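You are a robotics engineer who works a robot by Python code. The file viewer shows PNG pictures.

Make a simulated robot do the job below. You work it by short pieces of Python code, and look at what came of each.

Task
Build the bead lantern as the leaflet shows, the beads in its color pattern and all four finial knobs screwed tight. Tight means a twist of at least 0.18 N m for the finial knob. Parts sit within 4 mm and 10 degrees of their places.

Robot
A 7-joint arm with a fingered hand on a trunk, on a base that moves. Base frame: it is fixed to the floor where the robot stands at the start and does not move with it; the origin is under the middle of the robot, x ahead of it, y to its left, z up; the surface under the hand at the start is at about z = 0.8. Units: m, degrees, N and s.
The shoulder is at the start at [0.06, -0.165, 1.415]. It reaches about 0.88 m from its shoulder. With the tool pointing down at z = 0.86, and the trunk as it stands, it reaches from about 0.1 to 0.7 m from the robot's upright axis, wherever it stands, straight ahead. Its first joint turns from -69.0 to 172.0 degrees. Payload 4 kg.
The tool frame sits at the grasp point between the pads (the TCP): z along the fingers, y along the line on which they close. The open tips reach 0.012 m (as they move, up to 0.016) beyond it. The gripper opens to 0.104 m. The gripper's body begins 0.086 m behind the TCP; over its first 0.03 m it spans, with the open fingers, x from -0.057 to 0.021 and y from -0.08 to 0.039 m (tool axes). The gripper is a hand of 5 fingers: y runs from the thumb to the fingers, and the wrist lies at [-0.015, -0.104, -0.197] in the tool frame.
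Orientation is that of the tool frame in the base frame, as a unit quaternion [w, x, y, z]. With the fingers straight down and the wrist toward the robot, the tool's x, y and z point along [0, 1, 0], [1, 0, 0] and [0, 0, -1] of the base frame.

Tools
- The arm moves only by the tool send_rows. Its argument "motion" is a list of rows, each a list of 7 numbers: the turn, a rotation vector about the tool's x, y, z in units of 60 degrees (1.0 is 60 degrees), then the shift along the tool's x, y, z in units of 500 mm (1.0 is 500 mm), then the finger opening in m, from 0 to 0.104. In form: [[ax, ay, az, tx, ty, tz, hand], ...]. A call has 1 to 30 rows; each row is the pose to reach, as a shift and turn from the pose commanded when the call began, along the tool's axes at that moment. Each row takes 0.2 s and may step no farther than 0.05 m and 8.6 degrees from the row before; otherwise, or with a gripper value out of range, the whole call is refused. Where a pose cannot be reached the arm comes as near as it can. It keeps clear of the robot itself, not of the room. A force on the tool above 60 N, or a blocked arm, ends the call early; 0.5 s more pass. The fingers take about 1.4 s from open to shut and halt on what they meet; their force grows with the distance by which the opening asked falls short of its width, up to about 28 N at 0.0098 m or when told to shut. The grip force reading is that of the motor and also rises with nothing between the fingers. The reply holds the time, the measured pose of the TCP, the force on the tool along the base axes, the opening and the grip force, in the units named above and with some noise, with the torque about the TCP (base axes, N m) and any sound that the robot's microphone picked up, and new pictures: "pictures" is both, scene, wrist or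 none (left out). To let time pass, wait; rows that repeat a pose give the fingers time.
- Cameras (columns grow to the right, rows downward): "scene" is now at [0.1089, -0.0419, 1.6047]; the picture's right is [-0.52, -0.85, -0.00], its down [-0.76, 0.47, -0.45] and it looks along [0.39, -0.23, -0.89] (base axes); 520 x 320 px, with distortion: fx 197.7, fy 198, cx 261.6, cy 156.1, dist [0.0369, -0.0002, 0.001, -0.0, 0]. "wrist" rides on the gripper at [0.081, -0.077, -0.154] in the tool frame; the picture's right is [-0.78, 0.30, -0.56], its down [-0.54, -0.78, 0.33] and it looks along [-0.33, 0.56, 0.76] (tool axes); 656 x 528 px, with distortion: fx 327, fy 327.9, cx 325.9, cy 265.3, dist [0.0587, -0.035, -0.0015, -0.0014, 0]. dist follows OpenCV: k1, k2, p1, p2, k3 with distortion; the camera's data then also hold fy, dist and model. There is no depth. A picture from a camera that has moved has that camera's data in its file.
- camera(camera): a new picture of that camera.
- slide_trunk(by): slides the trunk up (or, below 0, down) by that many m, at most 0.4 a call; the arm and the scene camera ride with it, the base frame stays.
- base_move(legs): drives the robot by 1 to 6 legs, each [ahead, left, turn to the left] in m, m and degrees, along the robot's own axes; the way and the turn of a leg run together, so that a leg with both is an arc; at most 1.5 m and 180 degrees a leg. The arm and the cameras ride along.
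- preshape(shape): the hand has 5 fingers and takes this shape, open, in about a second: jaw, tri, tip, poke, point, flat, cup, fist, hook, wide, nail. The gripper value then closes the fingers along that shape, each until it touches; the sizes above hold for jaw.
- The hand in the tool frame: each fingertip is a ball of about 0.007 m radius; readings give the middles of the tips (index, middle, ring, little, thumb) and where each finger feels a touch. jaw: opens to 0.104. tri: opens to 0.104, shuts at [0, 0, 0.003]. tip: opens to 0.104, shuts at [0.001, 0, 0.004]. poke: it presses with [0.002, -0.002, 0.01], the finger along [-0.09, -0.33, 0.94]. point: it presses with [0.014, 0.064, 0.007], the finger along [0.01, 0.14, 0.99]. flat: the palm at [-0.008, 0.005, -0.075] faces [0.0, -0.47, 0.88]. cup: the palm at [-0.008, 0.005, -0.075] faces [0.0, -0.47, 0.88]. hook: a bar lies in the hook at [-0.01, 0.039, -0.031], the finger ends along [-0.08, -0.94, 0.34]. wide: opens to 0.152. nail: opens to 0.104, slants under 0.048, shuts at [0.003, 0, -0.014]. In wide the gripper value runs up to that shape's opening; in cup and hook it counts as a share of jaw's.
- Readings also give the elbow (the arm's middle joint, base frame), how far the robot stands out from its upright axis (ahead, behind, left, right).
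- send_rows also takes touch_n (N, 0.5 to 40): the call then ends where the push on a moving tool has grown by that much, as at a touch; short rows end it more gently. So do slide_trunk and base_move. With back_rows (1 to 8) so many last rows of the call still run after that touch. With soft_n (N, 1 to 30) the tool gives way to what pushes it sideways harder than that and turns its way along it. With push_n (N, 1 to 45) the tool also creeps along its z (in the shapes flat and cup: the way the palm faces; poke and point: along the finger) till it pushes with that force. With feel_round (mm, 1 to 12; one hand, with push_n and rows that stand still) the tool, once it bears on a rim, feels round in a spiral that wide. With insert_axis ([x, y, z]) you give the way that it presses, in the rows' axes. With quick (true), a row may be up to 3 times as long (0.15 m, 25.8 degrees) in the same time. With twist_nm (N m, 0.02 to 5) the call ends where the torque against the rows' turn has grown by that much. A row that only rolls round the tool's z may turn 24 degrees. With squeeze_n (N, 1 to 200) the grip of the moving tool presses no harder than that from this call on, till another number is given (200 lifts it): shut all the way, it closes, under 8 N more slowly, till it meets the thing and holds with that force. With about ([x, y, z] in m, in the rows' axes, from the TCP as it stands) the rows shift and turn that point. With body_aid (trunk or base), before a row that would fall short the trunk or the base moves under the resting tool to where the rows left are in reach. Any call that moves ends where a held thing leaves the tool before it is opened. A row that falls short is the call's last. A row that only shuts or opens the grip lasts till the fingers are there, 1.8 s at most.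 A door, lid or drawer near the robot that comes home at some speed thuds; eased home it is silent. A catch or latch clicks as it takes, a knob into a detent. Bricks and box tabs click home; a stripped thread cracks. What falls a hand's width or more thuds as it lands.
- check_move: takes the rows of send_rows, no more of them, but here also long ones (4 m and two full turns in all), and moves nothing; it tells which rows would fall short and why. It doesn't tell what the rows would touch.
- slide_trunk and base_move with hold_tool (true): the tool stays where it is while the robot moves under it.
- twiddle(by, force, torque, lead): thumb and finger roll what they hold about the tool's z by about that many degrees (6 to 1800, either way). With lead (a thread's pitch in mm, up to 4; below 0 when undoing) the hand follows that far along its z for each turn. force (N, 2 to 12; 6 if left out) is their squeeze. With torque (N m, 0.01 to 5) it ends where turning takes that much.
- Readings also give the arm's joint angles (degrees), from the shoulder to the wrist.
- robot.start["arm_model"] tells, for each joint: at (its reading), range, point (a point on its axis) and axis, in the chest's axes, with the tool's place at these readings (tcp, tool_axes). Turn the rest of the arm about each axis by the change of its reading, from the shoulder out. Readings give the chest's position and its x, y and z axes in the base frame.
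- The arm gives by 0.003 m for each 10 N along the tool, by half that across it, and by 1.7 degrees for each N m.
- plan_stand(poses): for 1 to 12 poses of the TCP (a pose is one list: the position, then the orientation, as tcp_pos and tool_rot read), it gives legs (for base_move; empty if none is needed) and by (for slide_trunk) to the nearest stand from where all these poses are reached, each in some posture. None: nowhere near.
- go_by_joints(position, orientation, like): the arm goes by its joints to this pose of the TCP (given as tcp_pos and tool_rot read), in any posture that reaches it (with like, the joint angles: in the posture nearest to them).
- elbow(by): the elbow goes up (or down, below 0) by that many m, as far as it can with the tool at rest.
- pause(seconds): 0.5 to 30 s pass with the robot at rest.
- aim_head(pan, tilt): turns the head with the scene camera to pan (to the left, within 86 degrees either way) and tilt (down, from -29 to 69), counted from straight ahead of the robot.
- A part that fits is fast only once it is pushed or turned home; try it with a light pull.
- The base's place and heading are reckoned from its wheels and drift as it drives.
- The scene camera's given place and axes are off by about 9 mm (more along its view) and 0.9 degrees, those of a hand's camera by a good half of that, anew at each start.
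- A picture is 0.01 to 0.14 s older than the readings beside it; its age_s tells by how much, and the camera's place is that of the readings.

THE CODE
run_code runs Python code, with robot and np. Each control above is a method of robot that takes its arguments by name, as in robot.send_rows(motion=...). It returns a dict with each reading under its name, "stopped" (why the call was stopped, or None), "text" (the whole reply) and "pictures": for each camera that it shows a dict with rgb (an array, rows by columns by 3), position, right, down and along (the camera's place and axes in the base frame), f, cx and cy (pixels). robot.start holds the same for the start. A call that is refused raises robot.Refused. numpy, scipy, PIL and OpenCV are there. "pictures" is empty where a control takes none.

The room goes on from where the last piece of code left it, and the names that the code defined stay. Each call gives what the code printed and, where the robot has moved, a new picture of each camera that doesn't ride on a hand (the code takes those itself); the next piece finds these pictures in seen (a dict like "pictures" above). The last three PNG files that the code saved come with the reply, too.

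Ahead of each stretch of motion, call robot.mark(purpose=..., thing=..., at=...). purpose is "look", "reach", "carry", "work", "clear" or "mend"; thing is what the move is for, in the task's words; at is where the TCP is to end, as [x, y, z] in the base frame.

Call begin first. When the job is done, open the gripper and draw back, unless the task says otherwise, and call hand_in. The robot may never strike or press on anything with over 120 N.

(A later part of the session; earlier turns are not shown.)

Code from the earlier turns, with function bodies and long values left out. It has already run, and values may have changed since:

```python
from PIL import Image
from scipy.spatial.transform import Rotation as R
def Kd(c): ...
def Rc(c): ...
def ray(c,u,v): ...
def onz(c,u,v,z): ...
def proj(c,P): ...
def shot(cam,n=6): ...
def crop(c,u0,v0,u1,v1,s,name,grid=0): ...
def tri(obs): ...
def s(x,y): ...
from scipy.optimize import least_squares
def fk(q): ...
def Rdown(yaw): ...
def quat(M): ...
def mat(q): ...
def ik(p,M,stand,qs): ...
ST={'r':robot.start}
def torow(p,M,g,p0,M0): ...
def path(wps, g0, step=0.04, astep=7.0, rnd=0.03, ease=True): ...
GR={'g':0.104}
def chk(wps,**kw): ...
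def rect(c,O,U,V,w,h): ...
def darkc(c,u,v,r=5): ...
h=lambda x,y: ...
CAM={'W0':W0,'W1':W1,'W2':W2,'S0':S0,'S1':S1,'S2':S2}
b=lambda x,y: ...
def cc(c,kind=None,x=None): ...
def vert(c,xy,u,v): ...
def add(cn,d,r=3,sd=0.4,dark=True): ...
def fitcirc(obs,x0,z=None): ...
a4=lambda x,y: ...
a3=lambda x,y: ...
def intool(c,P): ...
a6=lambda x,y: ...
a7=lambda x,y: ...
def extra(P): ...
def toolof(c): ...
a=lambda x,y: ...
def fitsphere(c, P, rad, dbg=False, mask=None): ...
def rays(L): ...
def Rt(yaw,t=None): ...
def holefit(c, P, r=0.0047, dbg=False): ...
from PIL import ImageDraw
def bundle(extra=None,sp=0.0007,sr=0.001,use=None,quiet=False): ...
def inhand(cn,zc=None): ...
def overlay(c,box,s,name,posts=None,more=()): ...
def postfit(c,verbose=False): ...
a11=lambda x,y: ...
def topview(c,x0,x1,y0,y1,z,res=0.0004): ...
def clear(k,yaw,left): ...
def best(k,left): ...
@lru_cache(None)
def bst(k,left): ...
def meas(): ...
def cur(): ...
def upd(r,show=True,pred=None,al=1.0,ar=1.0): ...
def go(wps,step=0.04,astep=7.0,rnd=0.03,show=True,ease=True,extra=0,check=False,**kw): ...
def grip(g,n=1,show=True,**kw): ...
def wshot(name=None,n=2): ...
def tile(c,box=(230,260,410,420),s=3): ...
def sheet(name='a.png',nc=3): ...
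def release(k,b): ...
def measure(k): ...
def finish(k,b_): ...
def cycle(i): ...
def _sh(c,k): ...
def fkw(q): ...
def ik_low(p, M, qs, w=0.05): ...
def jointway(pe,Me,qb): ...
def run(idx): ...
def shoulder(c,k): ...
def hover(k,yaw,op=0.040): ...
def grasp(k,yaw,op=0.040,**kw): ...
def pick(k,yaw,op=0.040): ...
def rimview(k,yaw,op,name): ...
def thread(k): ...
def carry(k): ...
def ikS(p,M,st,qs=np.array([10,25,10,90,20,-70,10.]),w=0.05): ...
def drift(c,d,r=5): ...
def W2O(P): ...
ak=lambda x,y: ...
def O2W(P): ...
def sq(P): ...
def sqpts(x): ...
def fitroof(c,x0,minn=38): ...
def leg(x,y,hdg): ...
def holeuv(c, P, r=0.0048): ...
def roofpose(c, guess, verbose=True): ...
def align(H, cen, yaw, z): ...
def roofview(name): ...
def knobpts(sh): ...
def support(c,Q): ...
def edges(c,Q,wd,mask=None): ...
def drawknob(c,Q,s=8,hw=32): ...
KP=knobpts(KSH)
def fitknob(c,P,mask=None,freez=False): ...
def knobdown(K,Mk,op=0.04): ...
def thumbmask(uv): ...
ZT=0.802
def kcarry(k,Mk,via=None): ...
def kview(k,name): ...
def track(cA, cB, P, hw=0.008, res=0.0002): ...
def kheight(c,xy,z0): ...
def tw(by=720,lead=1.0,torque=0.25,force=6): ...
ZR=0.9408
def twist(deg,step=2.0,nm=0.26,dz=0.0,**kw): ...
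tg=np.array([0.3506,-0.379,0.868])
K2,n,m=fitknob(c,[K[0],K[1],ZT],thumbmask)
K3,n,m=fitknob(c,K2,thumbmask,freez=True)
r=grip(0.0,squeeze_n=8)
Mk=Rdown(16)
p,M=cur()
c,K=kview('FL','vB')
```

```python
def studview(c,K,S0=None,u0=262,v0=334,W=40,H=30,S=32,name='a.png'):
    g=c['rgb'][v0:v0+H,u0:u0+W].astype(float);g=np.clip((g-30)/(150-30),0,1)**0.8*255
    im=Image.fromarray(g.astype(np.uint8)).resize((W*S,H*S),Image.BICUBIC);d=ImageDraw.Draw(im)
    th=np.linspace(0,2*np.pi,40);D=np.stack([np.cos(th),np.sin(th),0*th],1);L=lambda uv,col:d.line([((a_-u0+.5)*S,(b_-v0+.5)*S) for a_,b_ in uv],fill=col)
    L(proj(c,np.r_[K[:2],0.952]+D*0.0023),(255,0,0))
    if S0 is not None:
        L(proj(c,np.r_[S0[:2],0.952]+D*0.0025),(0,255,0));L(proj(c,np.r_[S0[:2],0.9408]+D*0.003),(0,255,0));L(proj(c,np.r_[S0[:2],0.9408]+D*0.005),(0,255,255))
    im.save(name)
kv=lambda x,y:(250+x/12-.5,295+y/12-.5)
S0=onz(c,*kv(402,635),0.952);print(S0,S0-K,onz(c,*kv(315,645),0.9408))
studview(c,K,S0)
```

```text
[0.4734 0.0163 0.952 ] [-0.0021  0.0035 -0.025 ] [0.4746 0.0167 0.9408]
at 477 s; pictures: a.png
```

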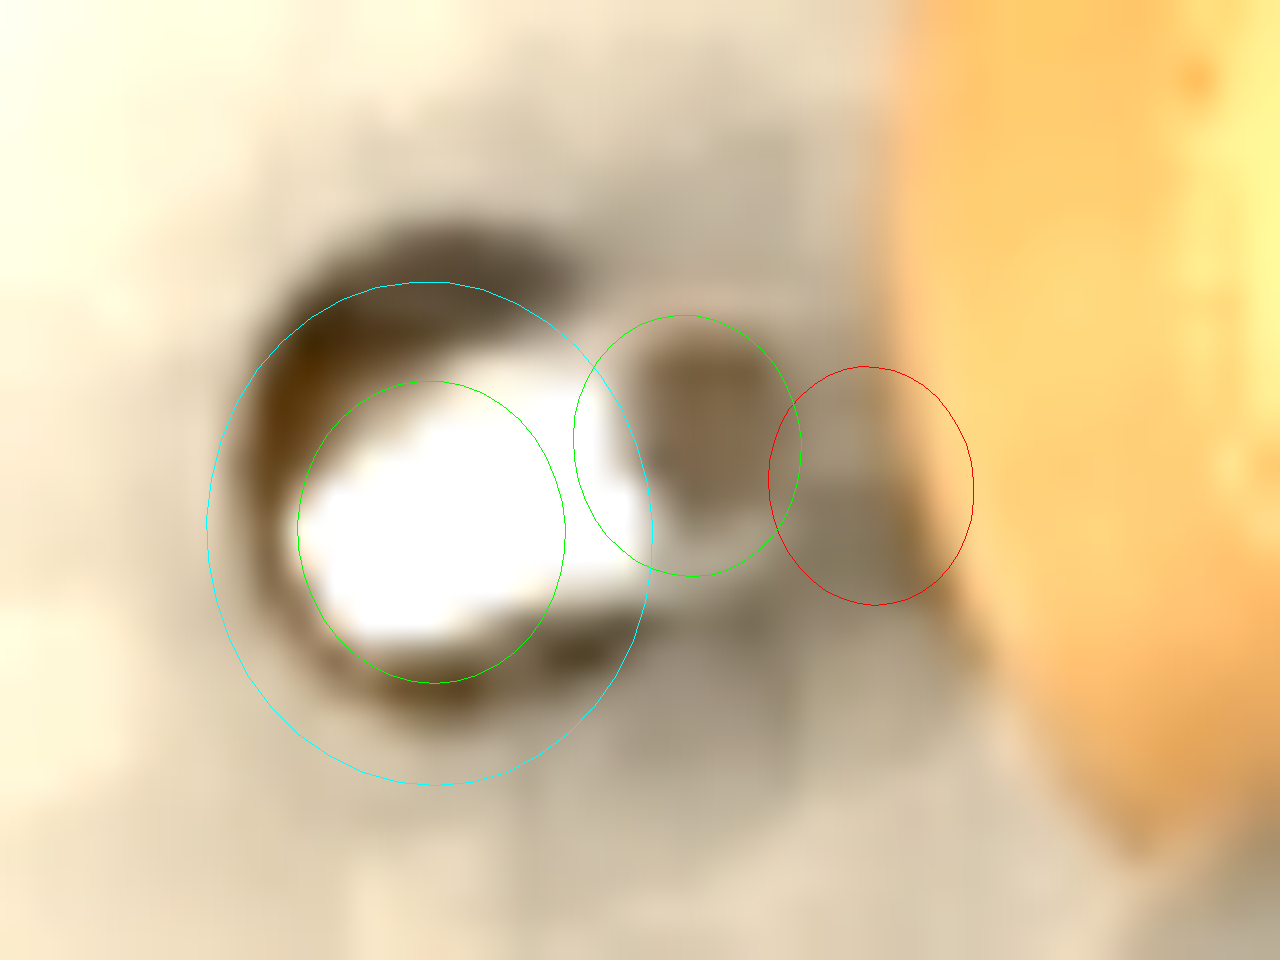

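```python
S0=np.array([0.4735,0.0162,0.952]);cA=c;p,M=cur();ST['KT']=M.T@(K-p)
Cn=onz(cA,*h(474,660),ZR);print('corner',Cn)
tg=np.r_[S0[:2],0.958]-Mk@ST['KT']
go([(tg+[0,0,0.008],Mk,0),(tg,Mk,0)],step=0.008,rnd=0.003)
cB=cc(wshot('vB2',5));p,M=cur();K2,n,m=fitknob(cB,p+M@ST['KT'],thumbmask);print('knob',K2,n,m,intool(cB,K2))
print(track(cA,cB,Cn,0.008))
Image.fromarray(cB['rgb']).resize((1312,1056),Image.BICUBIC).save('a.png')
```

```text
corner [0.4653 0.0438 0.9408]
t 478.3 p [0.4737 0.0163 0.9698] dp [-2.2  0.1  1.1] dr [ 0.05  0.31 -0.08] F [-0.5, -0.6, 0.2] w 0.0233 gf 8.1 stop None q [ 22  15 -39 115  10 -88  29]
knob [0.4724 0.0163 0.9584] 27 34 [ 0.0004 -0.0012  0.0114]
(array([0.6, 1. ]), 0.96)
at 478 s; pictures: scene, a.png
```

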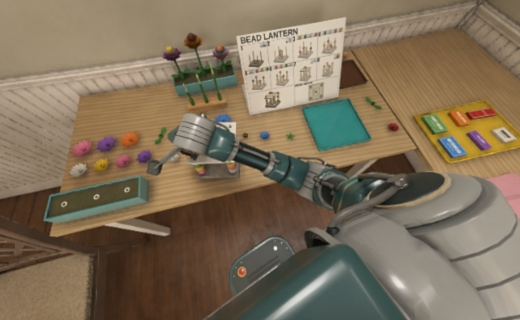

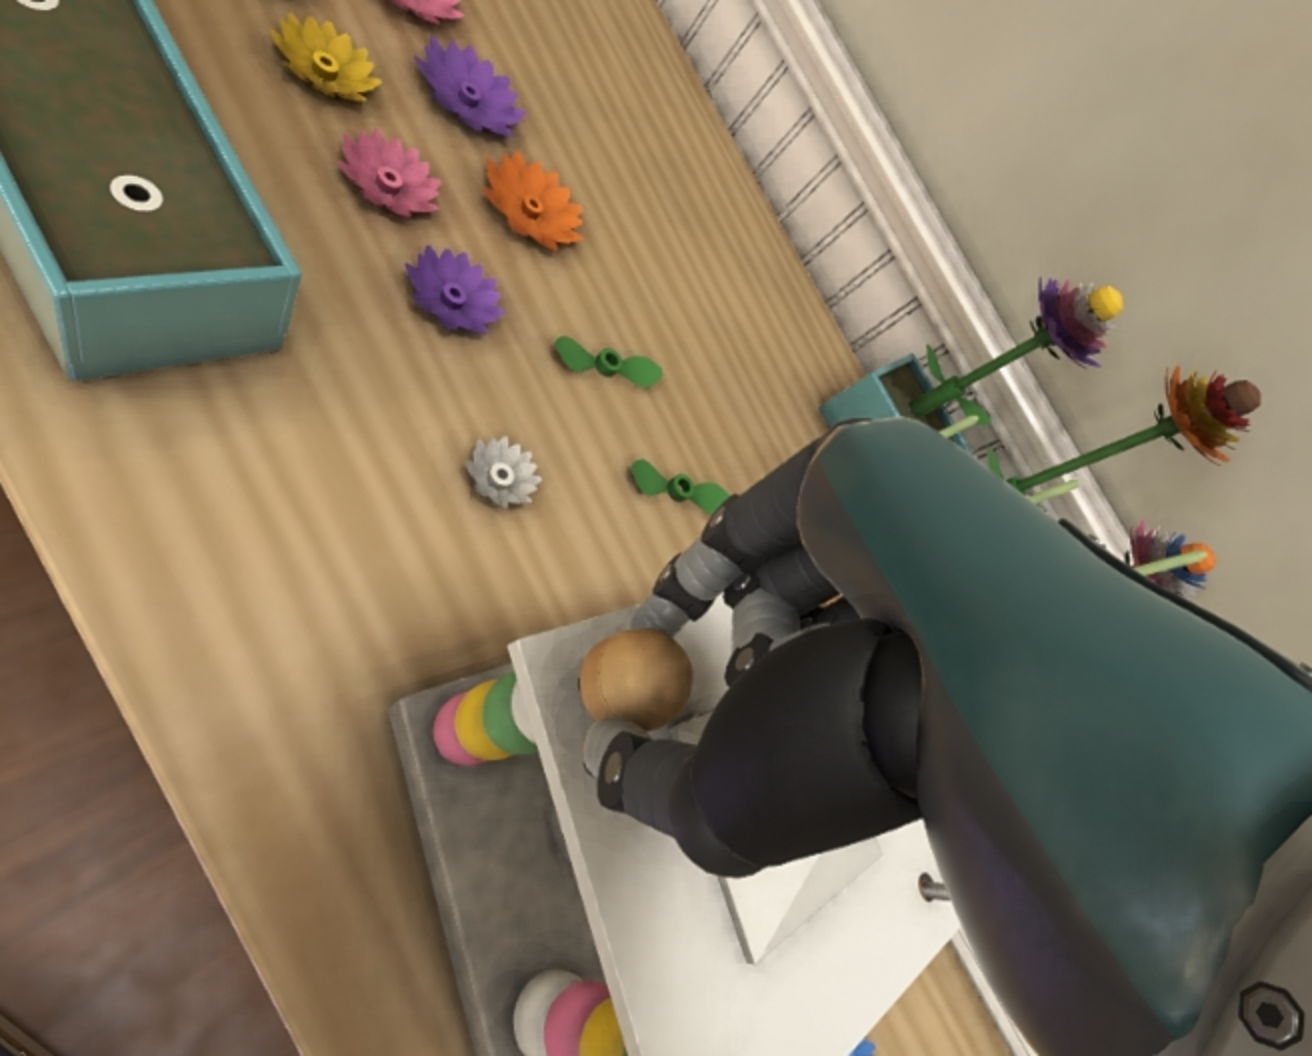

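```python
def relpose(cA,cB,feats,hw=0.008):
    # feats: 3D points (in cA's frame); returns the shift of the world as seen in cB (3D) with small turn
    obs=[]
    for P in feats:
        d,s=track(cA,cB,P,hw);obs.append((P,np.r_[P[:2]+d/1000,P[2]],s));print(np.round(P,3),d,s)
    o=cB['position'];ctr=cur()[0]
    def f(x):
        Rm=R.from_rotvec(x[3:]).as_matrix();res=[]
        for P,Q,s in obs:
            P2=Rm@(P-ctr)+ctr+x[:3];res+=list((proj(cB,P2[None])[0]-proj(cB,Q[None])[0])*(s>0.8))
        return np.r_[res,x[3:]/0.003*0.25,x[:3]/0.002*0.25]
    s_=least_squares(f,np.zeros(6),loss='soft_l1',f_scale=0.3,x_scale=0.001);print('shift',s_.x[:3]*1000,'turn',np.degrees(s_.x[3:]),'res',np.round(s_.fun[:-6],2));return s_.x[:3]
F=[onz(cA,*h(474,660),ZR),onz(cA,*h(706,962),ZR),onz(cA,*h(481,486),0.812),onz(cA,*h(436,309),0.812),onz(cA,*h(372,715),0.822),onz(cA,*h(120,220),0.86),onz(cA,*h(590,374),0.812)]
d=relpose(cA,cB,F);print((S0+d-K2)*1000)
```

```text
[0.465 0.044 0.941] [0.6 1. ] 0.96
[ 0.449 -0.078  0.941] [1.4 1.6] 0.97
[0.592 0.092 0.812] [0.6 0.4] 0.98
[0.655 0.188 0.812] [ 0.2 -0. ] 0.98
[0.463 0.045 0.822] [1.  0.7] 0.95
[0.526 0.257 0.86 ] [ 0.8 -0.6] 0.99
[0.717 0.102 0.812] [-0.2  0.4] 0.98
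shift [ 1.6054  0.68   -1.4392] turn [-0.0603  0.007   0.0084] res [ 0.49 -0.25 -0.34  0.3  -0.06  0.   -0.01  0.07  0.2  -0.14 -0.21  0.08  0.03 -0.03]
[ 2.6634  0.5574 -7.8181]
at 478 s; pictures: none, as the robot has not moved
```

```python
p,M=cur();off=np.array([0.0023,0.0007,0])
q1=p+off+[0,0,-0.003];q2=p+off;q2[2]=0.9535
rows=path([(q1,Mk,0)],0,step=0.002,ease=False)+[torow(q1+(q2-q1)*t_,Mk,0,p,M) for t_ in np.linspace(0,1,10)[1:]]
r=robot.send_rows(motion=[[float(v) for v in row] for row in rows],touch_n=2.0);upd(r,pred=(q2,Mk),al=1.0,ar=0.35)
cB=cc(wshot('vB3',5));p,M=cur();K2,n,m=fitknob(cB,p+M@ST['KT'],thumbmask);print('knob',K2,n,m,intool(cB,K2))
d=relpose(cA,cB,F);print((S0+d-K2)*1000)
crop(cB,230,280,380,400,8,'a.png')
```

```text
t 481.3 p [0.4757 0.0164 0.9554] dp [-0.3 -0.6  1.9] dr [-0.    0.32 -0.15] F [-0.4, 0.3, 1.5] w 0.0233 gf 8.0 stop stopped in row 11: the force on the tool changed by as much as was ask q [ 21  15 -39 113   9 -85  29]
knob [0.4748 0.0165 0.944 ] 27 34 [ 0.0003 -0.0009  0.0114]
[0.465 0.044 0.941] [-0.2  0.6] 0.93
[ 0.449 -0.078  0.941] [0.8 0.6] 0.97
[0.592 0.092 0.812] [-0.2 -0.2] 0.99
[0.655 0.188 0.812] [-0.8 -0.8] 0.99
[0.463 0.045 0.822] [0.4 0.3] 0.94
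[0.526 0.257 0.86 ] [-0.2 -1.4] 0.99
[0.717 0.102 0.812] [-1.  -0.2] 0.99
shift [ 0.7667  0.3303 -1.2189] turn [-0.1704 -0.0015 -0.0038] res [ 0.49 -0.33 -0.85  0.13 -0.02  0.01 -0.01 -0.03  0.22  0.18 -0.18  0.02  0.08 -0.01]
[-0.5005  0.0688  6.7903]
at 481 s; pictures: scene, a.png
```

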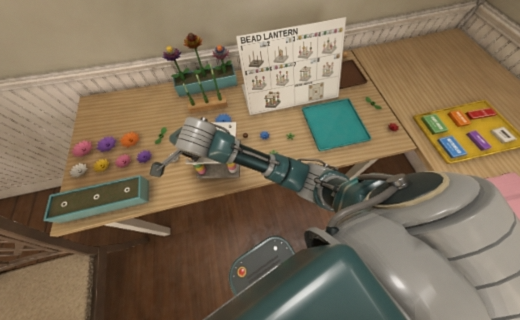

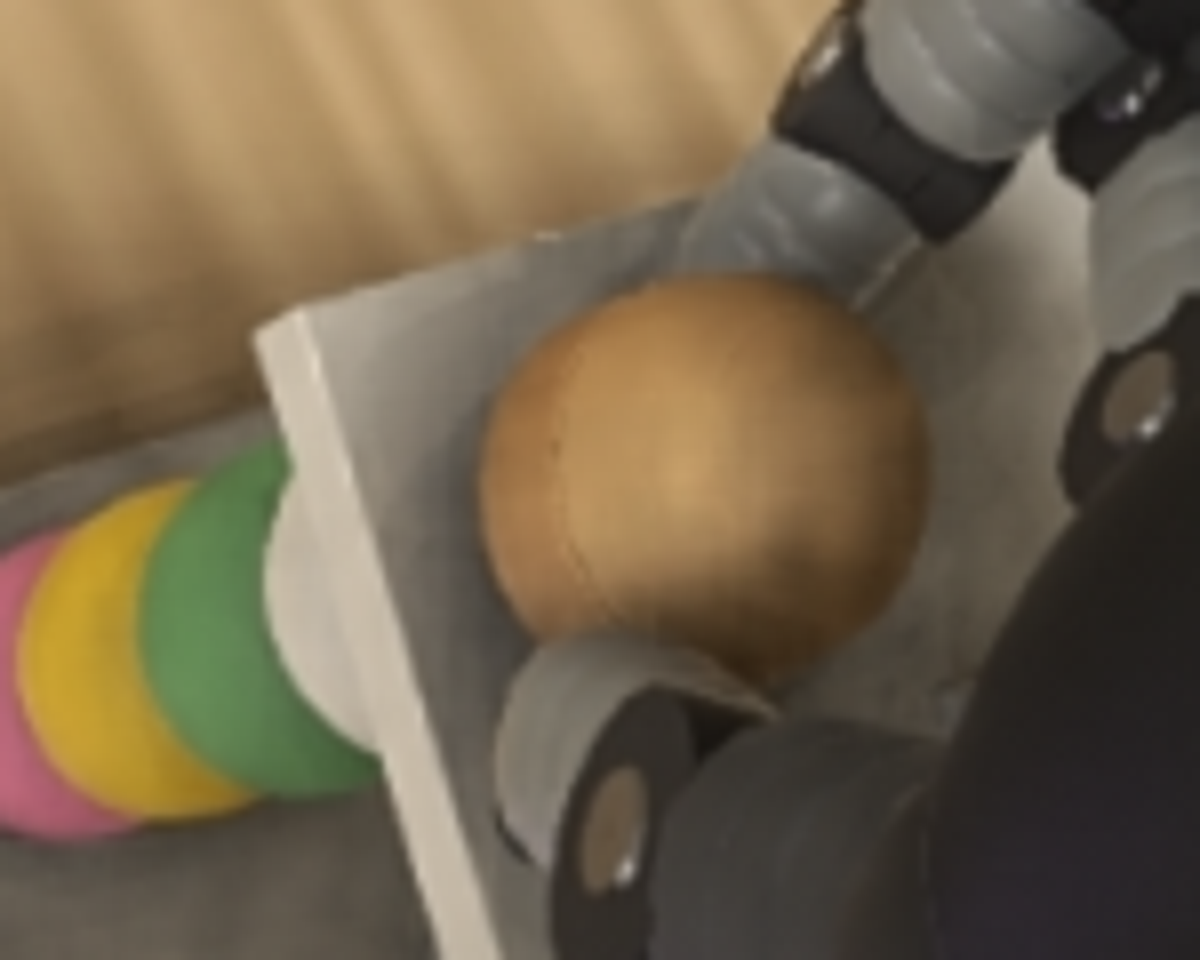

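```python
def rundown(by,lead=0.9,force=6):
    r=robot.twiddle(by=by,force=force,lead=lead);upd(r);GR['g']=r['grip_width']
    print('\n'.join(r['text'].split('\n')[-4:]),'| moment',r['moment'],r['fingertips'][0],r['fingertips'][4]);return r
p,M=cur();robot.mark(purpose='work',thing='finial knob',at=[float(p[0]),float(p[1]),0.952])
r=rundown(1080)
cC=cc(wshot('vB4',5));p,M=cur();d=relpose(cA,cC,F)
K3,n,m=fitknob(cC,np.r_[(S0+d)[:2],ZR+d[2]+0.001],thumbmask,freez=True);print('knob',K3,n,m,intool(cC,K3),'vs stud',(K3-S0-d)*1000)
crop(cC,230,280,380,400,8,'a.png')
```

```text
t 548.9 p [0.4764 0.0166 0.9529] dp [ 0.7  0.1 -2.5] dr [-0.11  0.26 34.96] F [-0.4, 0.1, 0.1] w 0.0311 gf 0.1 stop None q [ 16   0 -37 108 -21 -99  49]
chest axes: [[1.0, 0.0028, -0.0018], [-0.0028, 1.0, 0.001], [0.0018, -0.001, 1.0]]
head pan, tilt: [-31.6, 63.0]
fingers rolled: 1080.0
strokes: 28 | moment [0.04, 0.0, 0.01] [-0.0001, 0.0231, 0.0041] [-0.0001, -0.0235, 0.0033]
[0.465 0.044 0.941] [2.  2.8] 0.71
[ 0.449 -0.078  0.941] [-5. -5.] 0.19
[0.592 0.092 0.812] [1.8 1.4] 0.97
[0.655 0.188 0.812] [1.8 1.4] 0.97
[0.463 0.045 0.822] [2.  2.1] 0.75
[0.526 0.257 0.86 ] [5. 5.] 0.0
[0.717 0.102 0.812] [1.8 1.6] 0.96
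shift [ 1.8822  1.2462 -0.2112] turn [ 0.0227 -0.0273  0.0469] res [ 0.    0.   -0.   -0.   -0.   -0.02 -0.07  0.01  0.    0.   -0.    0.    0.1   0.03]
knob [0.4757 0.0162 0.94  ] 33 35 [-0.0007 -0.0005  0.0129] vs stud [  0.2859  -1.2717 -11.8056]
at 549 s; pictures: scene, a.png
```

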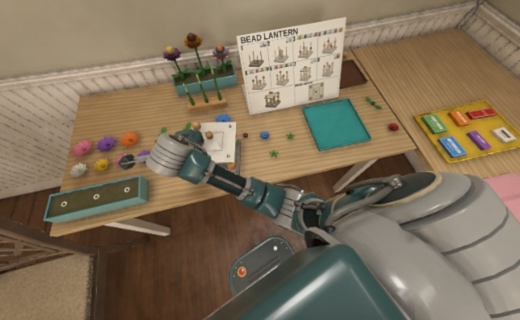

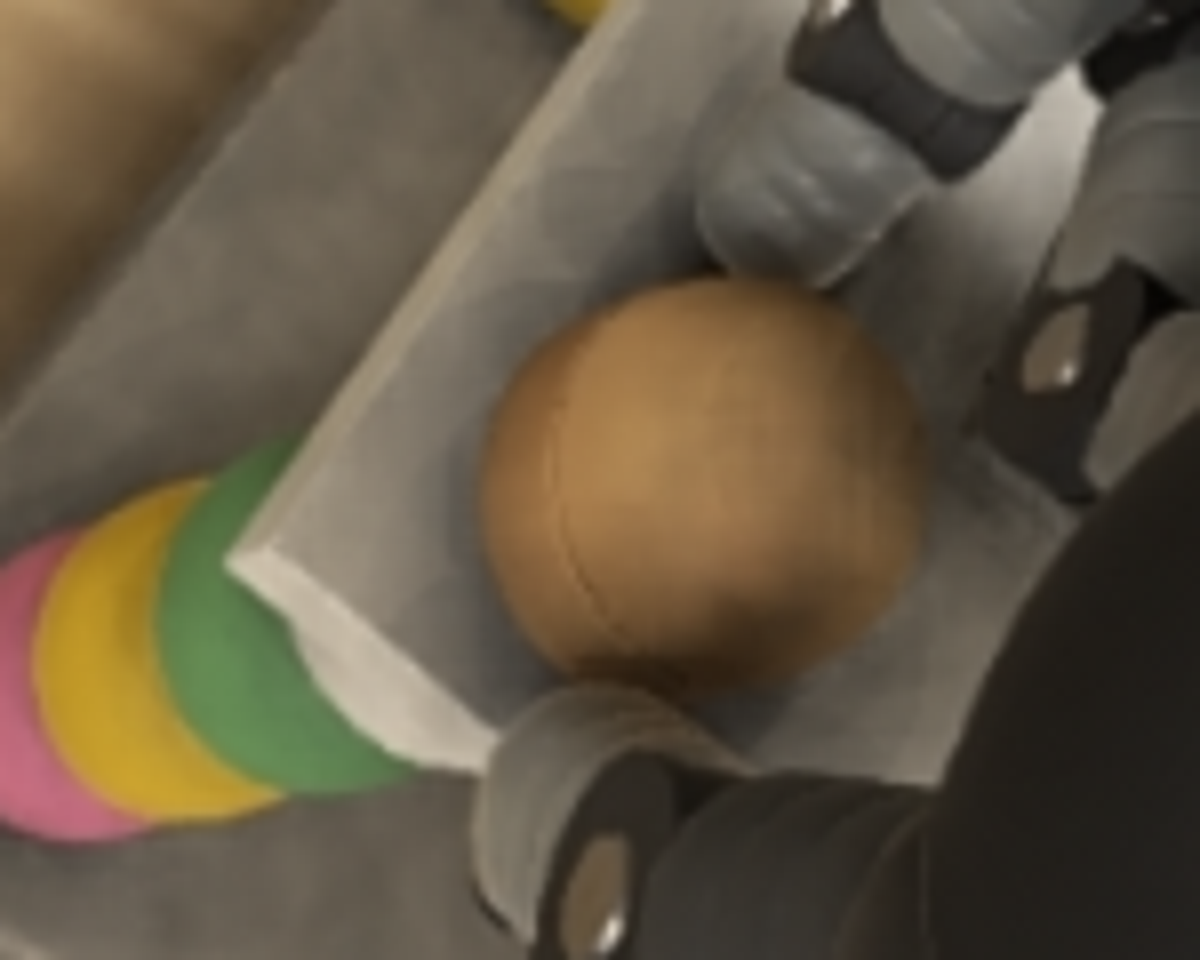

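```python
def totri(K,yaw,name):
    Mk=Rdown(yaw);p,M=cur();tg=np.r_[K[:2],K[2]+0.0125]
    robot.mark(purpose='reach',thing='finial knob',at=[float(v) for v in tg])
    go([(p+[0,0,0.010],M,0.04),(tg+[0,0,0.024],Mk,0.06)],step=0.02,astep=7.5,rnd=0.004,check=True)
    r=robot.preshape(shape='tri');GR['g']=0.104;upd(r,al=0.4,ar=0.35)
    go([(tg+[0,0,0.014],Mk,0.055),(tg,Mk,0.04)],step=0.005,rnd=0.002)
    c=cc(wshot(name,5));p,M=cur();K2,n,m=fitknob(c,K,trimask);K3,n3,m3=fitknob(c,K2,trimask,freez=True)
    print('knob in tool',intool(c,K2),n,m,'| free z',intool(c,K3),n3,m3,ST['r']['ft_force'])
    Image.fromarray(drawknob(c,KP+K2,s=10,hw=50)).save('a.png');return c,K2
def trimask(uv): return uv[0]>338 and uv[1]>350
cT,KT_=totri(np.array([0.4757,0.0162,0.9403]),35,'triB')
```

```text
t 551.1 p [0.4755 0.0163 0.9772] dp [-0.7  0.2  1.2] dr [-0.05  0.19  0.09] F [0.6, -0.1, -0.4] w 0.0605 gf 0.0 stop None q [ 26  20 -39 114  26 -82  13]
t 552.0 p [0.4752 0.0163 0.9775] dp [-0.7  0.1  0.6] dr [0.01 0.2  0.25] F [-0.8, -0.5, -0.1] w 0.0993 gf 0.1 stop None q [ 26  20 -39 114  26 -82  14]
t 553.7 p [0.4755 0.0162 0.9526] dp [-0.5 -0.  -0.6] dr [ 0.29 -0.38 -0.36] F [-0.9, -0.2, -0.2] w 0.0442 gf 2.1 stop None q [ 24  20 -40 111  25 -78  12]
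knob in tool [-0.0001  0.0003  0.0123] 47 57 | free z [ 0.0003 -0.0002  0.0113] 48 57 [-0.9, -0.2, -0.2]
at 554 s; pictures: scene, a.png
```

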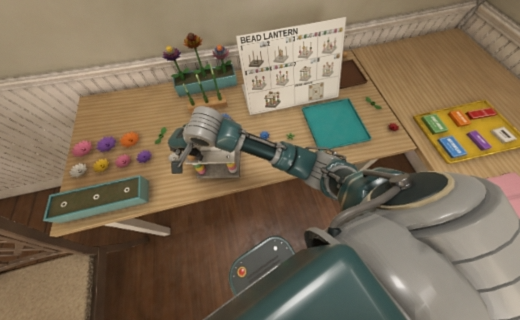

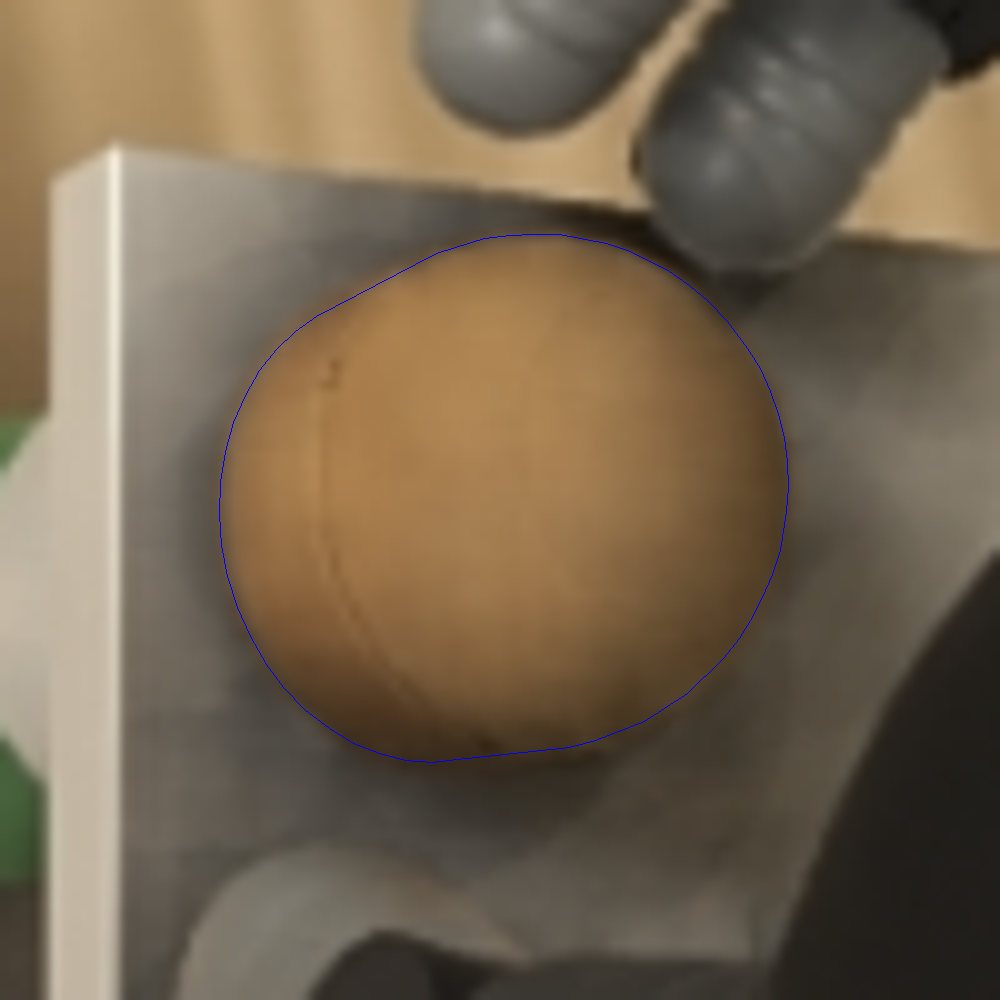

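```python
def tighten(deg=60,nm=0.22,sq=26,close=True):
    p,M=cur();robot.mark(purpose='work',thing='finial knob',at=[float(v) for v in p])
    if close:
        r=grip(0.0,squeeze_n=sq);m0=r['moment'][2];print('m0',m0,r['fingertips'][0],r['fingertips'][1],r['fingertips'][4])
    p,M=cur();n=int(np.ceil(deg/2));rows=[[0,0,float(deg*(i+1)/n/60),0,0,0,0.0] for i in range(n)]
    r=robot.send_rows(motion=rows,twist_nm=nm);r2=None
    if r['stopped'] or r['moment'][2]>0.17: r2=robot.send_rows(motion=[[0,0,0,0,0,0,0.04]]);GR['g']=0.04
    upd(r,True,(p,M@R.from_euler('z',deg,degrees=True).as_matrix()),al=0.35,ar=1.0 if r['stopped'] else 0.35)
    print('turned',np.round(np.degrees(R.from_matrix(M.T@cur()[1]).as_rotvec()),1),'moment',r['moment'],'|',r['stopped'],r['fingertips'][0],r['fingertips'][1],r['fingertips'][4])
    if r2: upd(r2,al=0.4,ar=0.4);print('after opening',r2['moment'])
    return r
r=tighten()
c=cc(wshot('tB',4));Image.fromarray(c['rgb']).resize((1312,1056),Image.BICUBIC).save('a.png')
```

```text
t 555.5 p [0.4757 0.0157 0.9522] dp [ 0.4 -1.7 -1.1] dr [ 0.16 -0.32 -0.12] F [-1.4, -0.5, 0.5] w 0.0131 gf 26.1 stop None q [ 24  21 -40 111  25 -78  12]
m0 -0.04 [0.0099, 0.0121, 0.0039] [-0.008, 0.0141, 0.0039] [0.0008, -0.0154, 0.0025]
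t 560.9 p [0.4761 0.0162 0.9524] dp [1.1 1.4 0.4] dr [ -0.21   0.24 -17.96] F [1.2, -0.1, 0.1] w 0.0001 gf 25.9 stop stopped in row 23: the held thing left the tool; the commanded pose is q [ 23  12 -46 111  -5 -96  52]
  >> stopped in row 23: the held thing left the tool; the commanded pose is now the measured one
turned [-0.3  0.1 42. ] moment [0.0, 0.0, 0.03] | stopped in row 23: the held thing left the tool; the commanded pose is now the measured one [0.0061, -0.0066, 0.0003] [-0.0095, -0.0045, -0.0004] [0.0, 0.0084, -0.0027]
t 566.7 p [0.4764 0.0167 0.9524] dp [1.  1.4 0. ] dr [-0.  0.  0.] F [0.5, 0.3, 0.9] w 0.0227 gf 0.0 stop None q [ 23  12 -46 111  -5 -96  52]
after opening [-0.04, 0.0, 0.0]
at 571 s; pictures: scene, a.png
```

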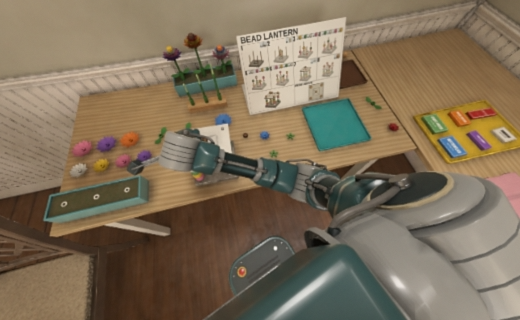

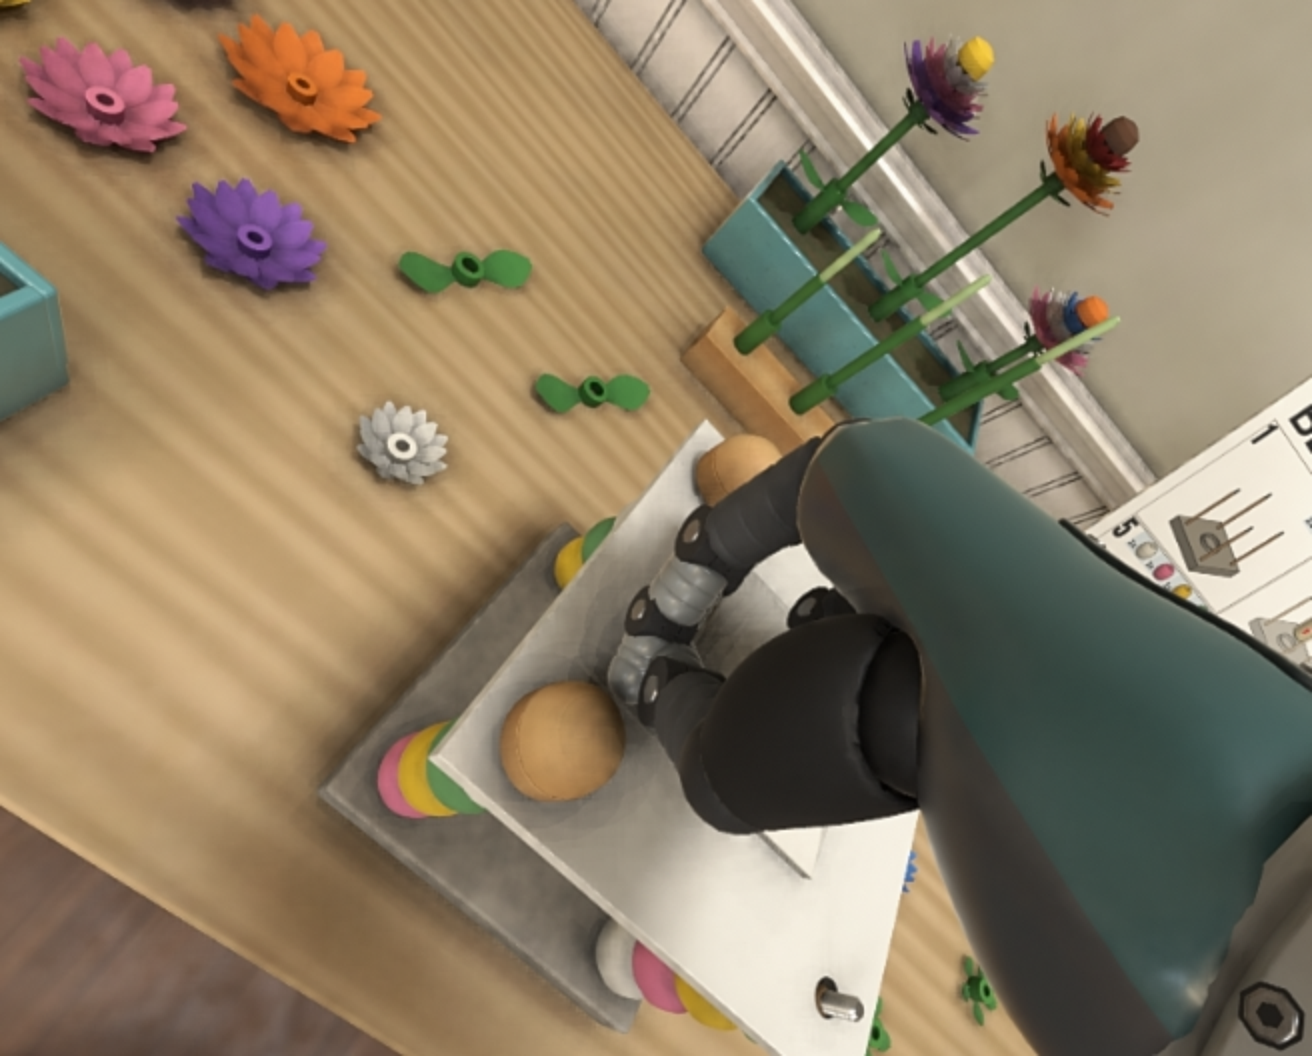

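```python
print(ST['r']['text'])
c=cc(CAM['tB']);K,n,m=fitknob(c,onz(c,*h(563,741),0.952)*[1,1,0]+[0,0,0.9403]);print('B',K,n,m,intool(c,K))
print('FR stud',onz(c,*h(852,1009),0.952),'corner FL',onz(c,*h(438,759),ZR),'corner BL',onz(c,*h(706,421),ZR))
s=shot('scene',3);crop(s,140,90,300,200,8,'a.png');crop(c,270,230,440,430,6,'b.png')
```

```text
clock: 566.7
tcp_pos: [0.477, 0.0174, 0.9522]
tool_rot: [0.002, 0.749, 0.663, 0.002]
ft_force: [0.5, 0.3, 0.9]
mean force: [0.0, -0.11, -0.03]
moment: [-0.04, 0.0, 0.0]
grip_width: 0.0227
gripper_force: 0.0
shape: tri
fingertips: [[0.0047, -0.0042, -0.0056], [-0.0084, 0.0276, 0.0035], [-0.0251, -0.0066, -0.0551], [-0.0364, -0.009, -0.062], [-0.0005, 0.0067, -0.0074]]
joint angles: [23.4, 11.9, -46.0, 110.6, -4.8, -95.8, 52.3]
elbow: [0.1953, -0.2199, 1.022]
joints allow a turn about the tool's z of: [40.0, -240.0]
trunk travel left (down, up): [-0.82, 0.09]
robot x, y, heading: [-0.0167, -0.0013, 0.4]
stands out: [0.554, 0.24, 0.24, 0.292]
chest position: [-0.011, 0.0002, 1.3246]
chest axes: [[1.0, 0.0028, -0.002], [-0.0028, 1.0, 0.0013], [0.002, -0.0013, 1.0]]
head pan, tilt: [-31.6, 63.0]
B [0.4538 0.0336 0.9403] 52 60 [ 0.014  -0.0246  0.012 ]
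FR stud [ 0.4126 -0.0709  0.952 ] corner FL [0.4421 0.0596 0.9408] corner BL [0.5861 0.0056 0.9408]
at 574 s; pictures: a.png, b.png
```

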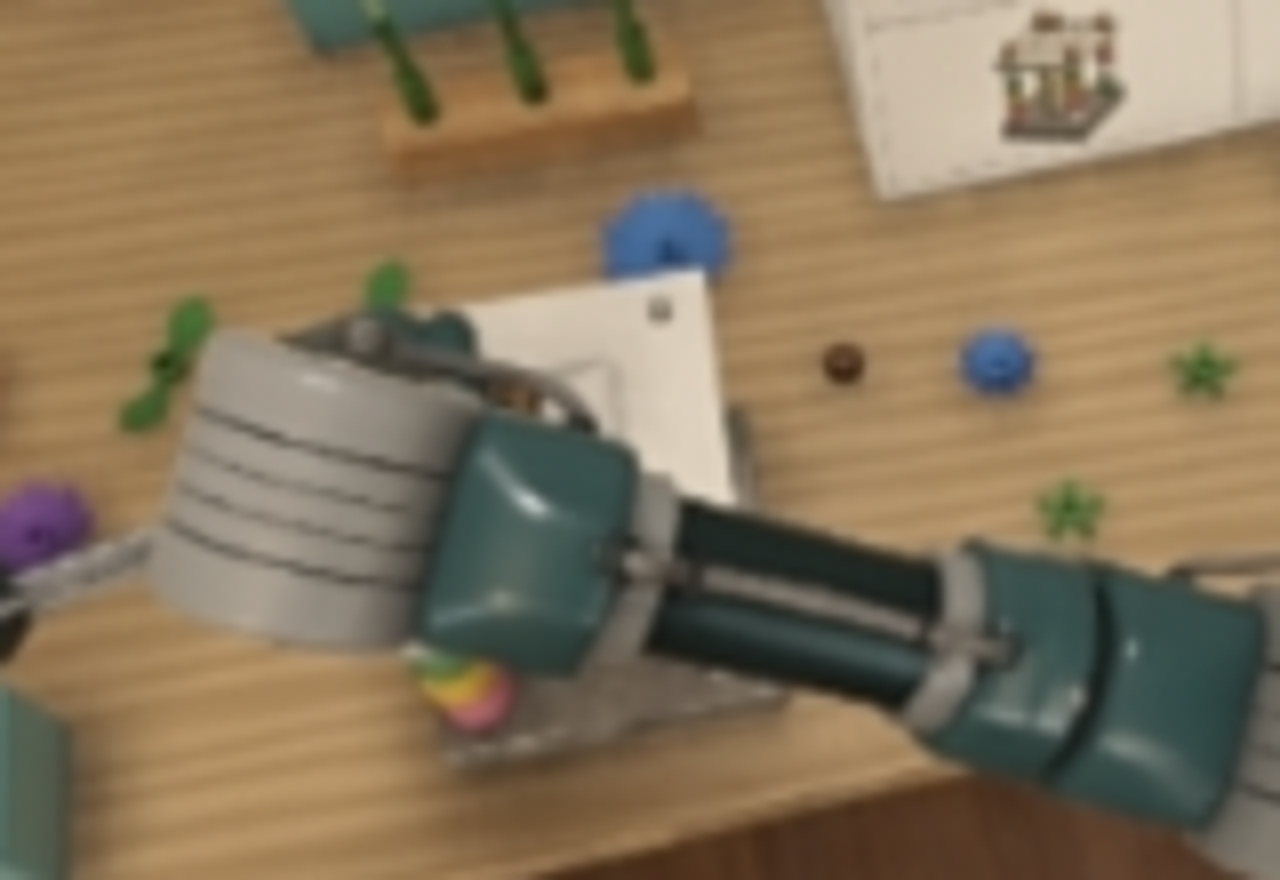

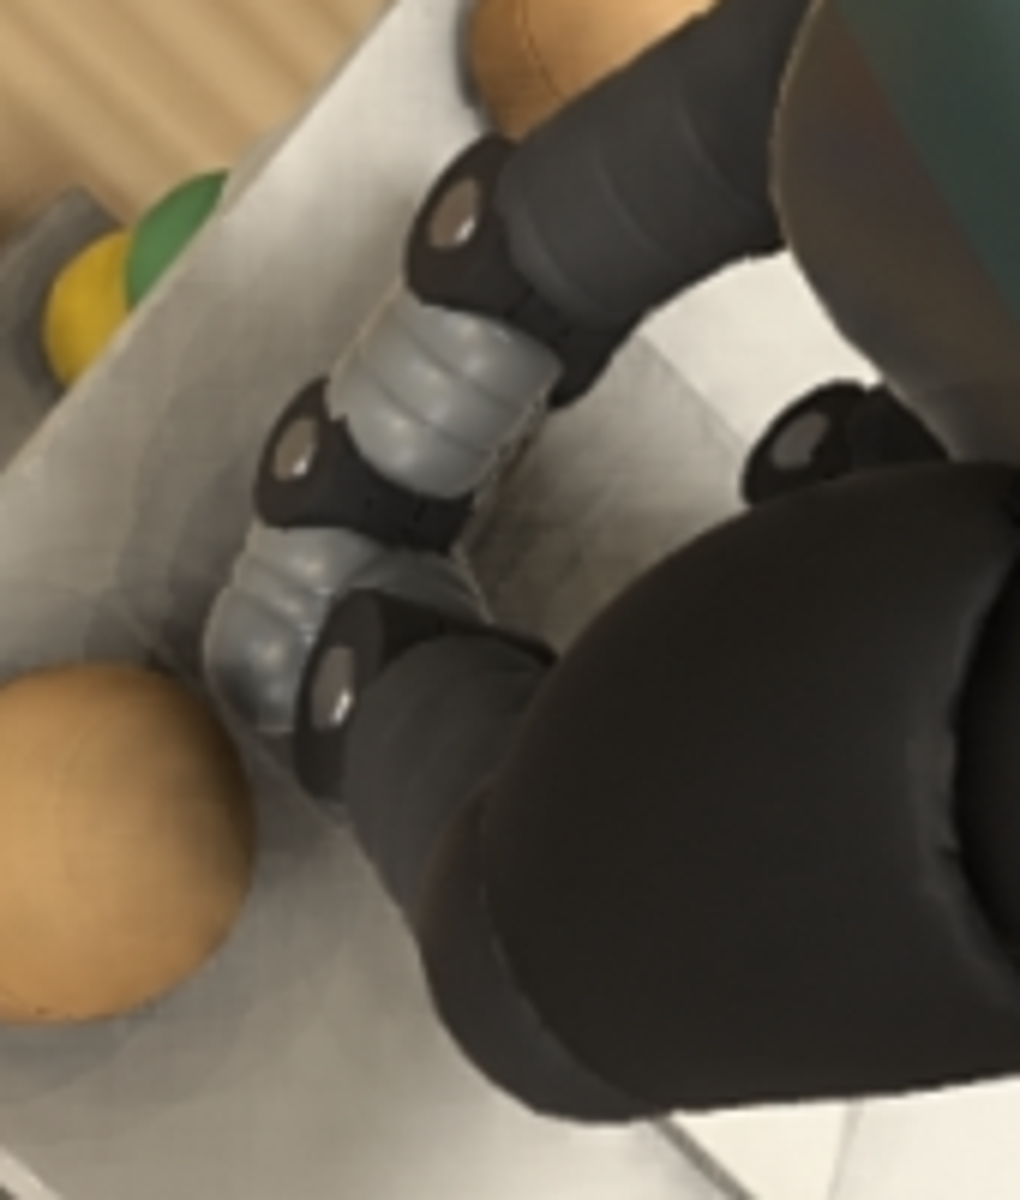

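```python
KBp=K.copy();p,M=cur()
robot.mark(purpose='mend',thing='finial knob',at=[float(KBp[0]),float(KBp[1]),0.995])
r=go([(p+[0,0,0.03],M,0.02),(np.r_[KBp[:2],0.995],Rdown(10),0.02)],step=0.015,rnd=0.006,check=True,squeeze_n=4)
print(r['fingertips'])
r=grip(0.104);print(r['fingertips'])
c=cc(wshot('u1',4));Image.fromarray(c['rgb']).resize((1312,1056),Image.BICUBIC).save('a.png')
```

```text
t 576.3 p [0.4535 0.0334 0.9951] dp [-0.9 -0.4  0.2] dr [-0.16  0.03 -0.02] F [0.0, 0.4, -0.2] w 0.0193 gf 0.0 stop None q [ 26  14 -46 119   6 -96  40]
[[0.0076, 0.017, 0.0041], [-0.0079, 0.017, 0.0042], [-0.0251, -0.0066, -0.0551], [-0.0364, -0.009, -0.062], [-0.0008, -0.0175, 0.0034]]
t 581.5 p [0.4533 0.0333 0.9951] dp [-0.6 -0.3  0.1] dr [-0.09  0.03  0.01] F [-0.7, 0.6, -0.2] w 0.0974 gf 0.0 stop None q [ 26  14 -46 119   6 -96  40]
[[0.0073, 0.0556, 0.0039], [-0.008, 0.059, 0.0047], [-0.0251, -0.0066, -0.0551], [-0.0364, -0.009, -0.062], [-0.0001, -0.0593, 0.002]]
at 585 s; pictures: scene, a.png
```

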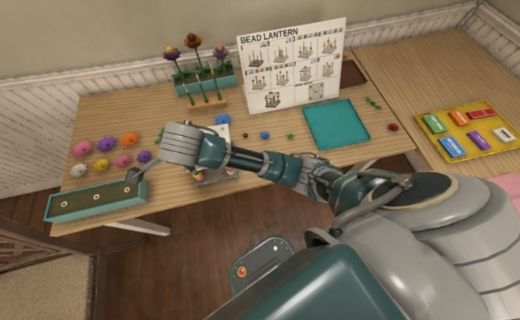

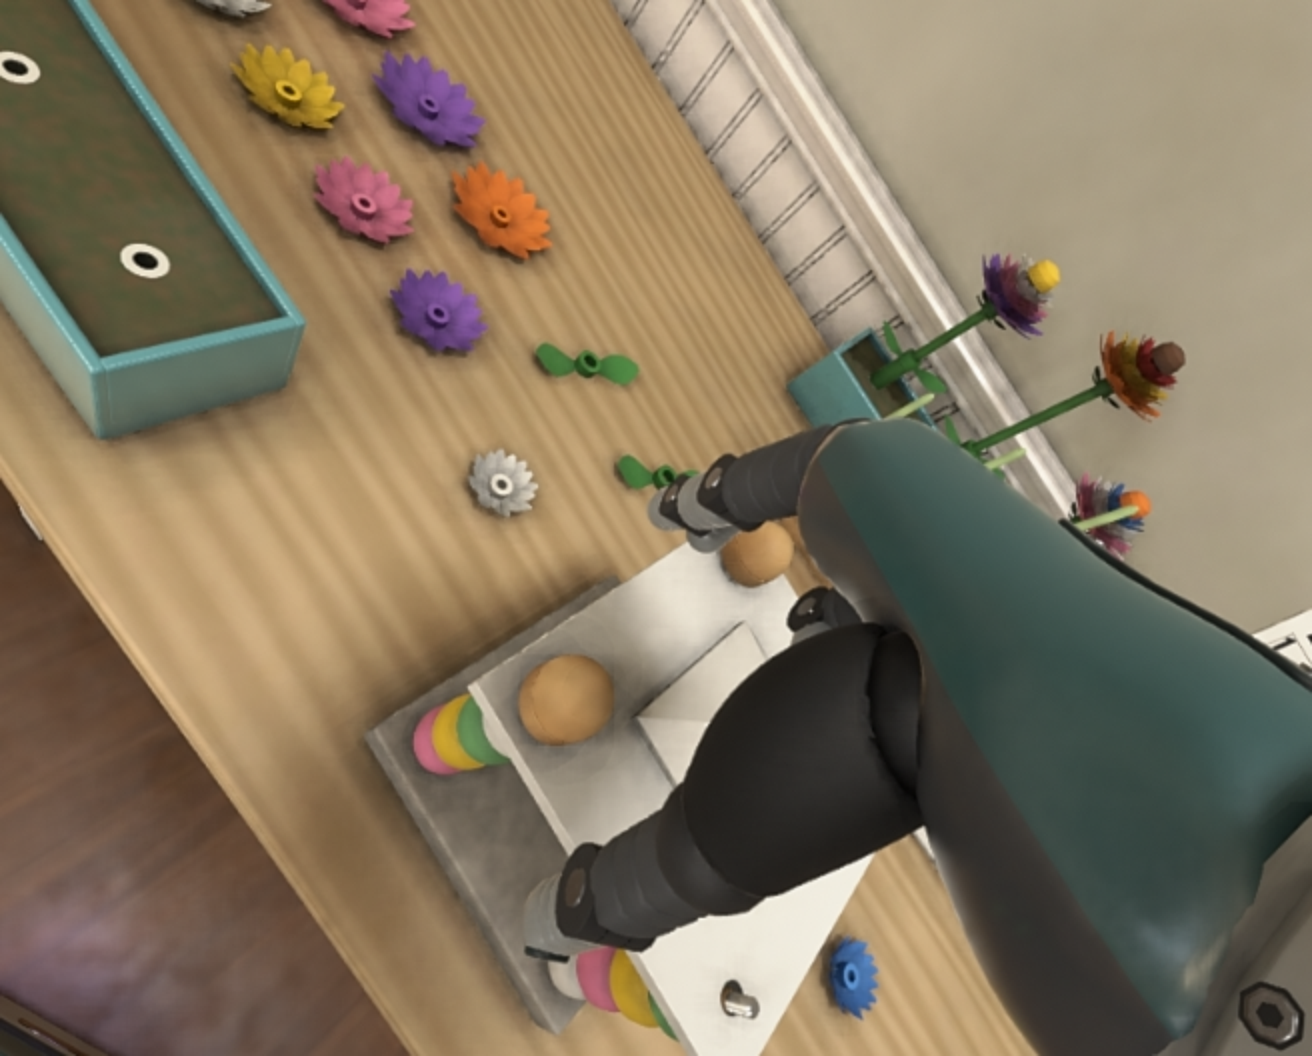

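```python
c=cc(CAM['u1']);K,n,m=fitknob(c,[0.4538,0.0336,0.9403]);print(K,n,m)
Mk=Rdown(35);tg=np.r_[K[:2],0.9403+0.0125]
robot.mark(purpose='reach',thing='finial knob',at=[float(v) for v in tg])
go([(tg+[0,0,0.02],Mk,0.06),(tg,Mk,0.04)],step=0.006,astep=6,rnd=0.002,check=True)
c=cc(wshot('triB2',5));p,M=cur();K2,n,m=fitknob(c,K,trimask);K3,n3,m3=fitknob(c,K2,trimask,freez=True)
print('knob in tool',intool(c,K2),n,m,'| free z',intool(c,K3),n3,m3,ST['r']['fingertips'])
Image.fromarray(drawknob(c,KP+K2,s=10,hw=50)).save('a.png')
c0=cc(CAM['triB']);Image.fromarray(np.hstack([np.array(Image.fromarray(x['rgb']).crop((285,308,352,375)).resize((804,804),Image.BICUBIC)) for x in (c0,c)])).save('b.png')
```

```text
[0.4539 0.0332 0.9403] 52 60
t 587.9 p [0.4542 0.0332 0.953 ] dp [0.7 0.  0.6] dr [ 0.2  -0.24 -0.23] F [1.1, 0.9, -0.4] w 0.0403 gf 0.1 stop None q [ 26  23 -46 114  24 -78  20]
knob in tool [-0.0001 -0.      0.0127] 49 57 | free z [-0.     -0.0002  0.0125] 48 57 [[0.0093, 0.0279, 0.0036], [-0.0086, 0.026, 0.004], [-0.0251, -0.0066, -0.0551], [-0.0364, -0.009, -0.062], [0.0, -0.0296, 0.0025]]
at 588 s; pictures: scene, a.png, b.png
```

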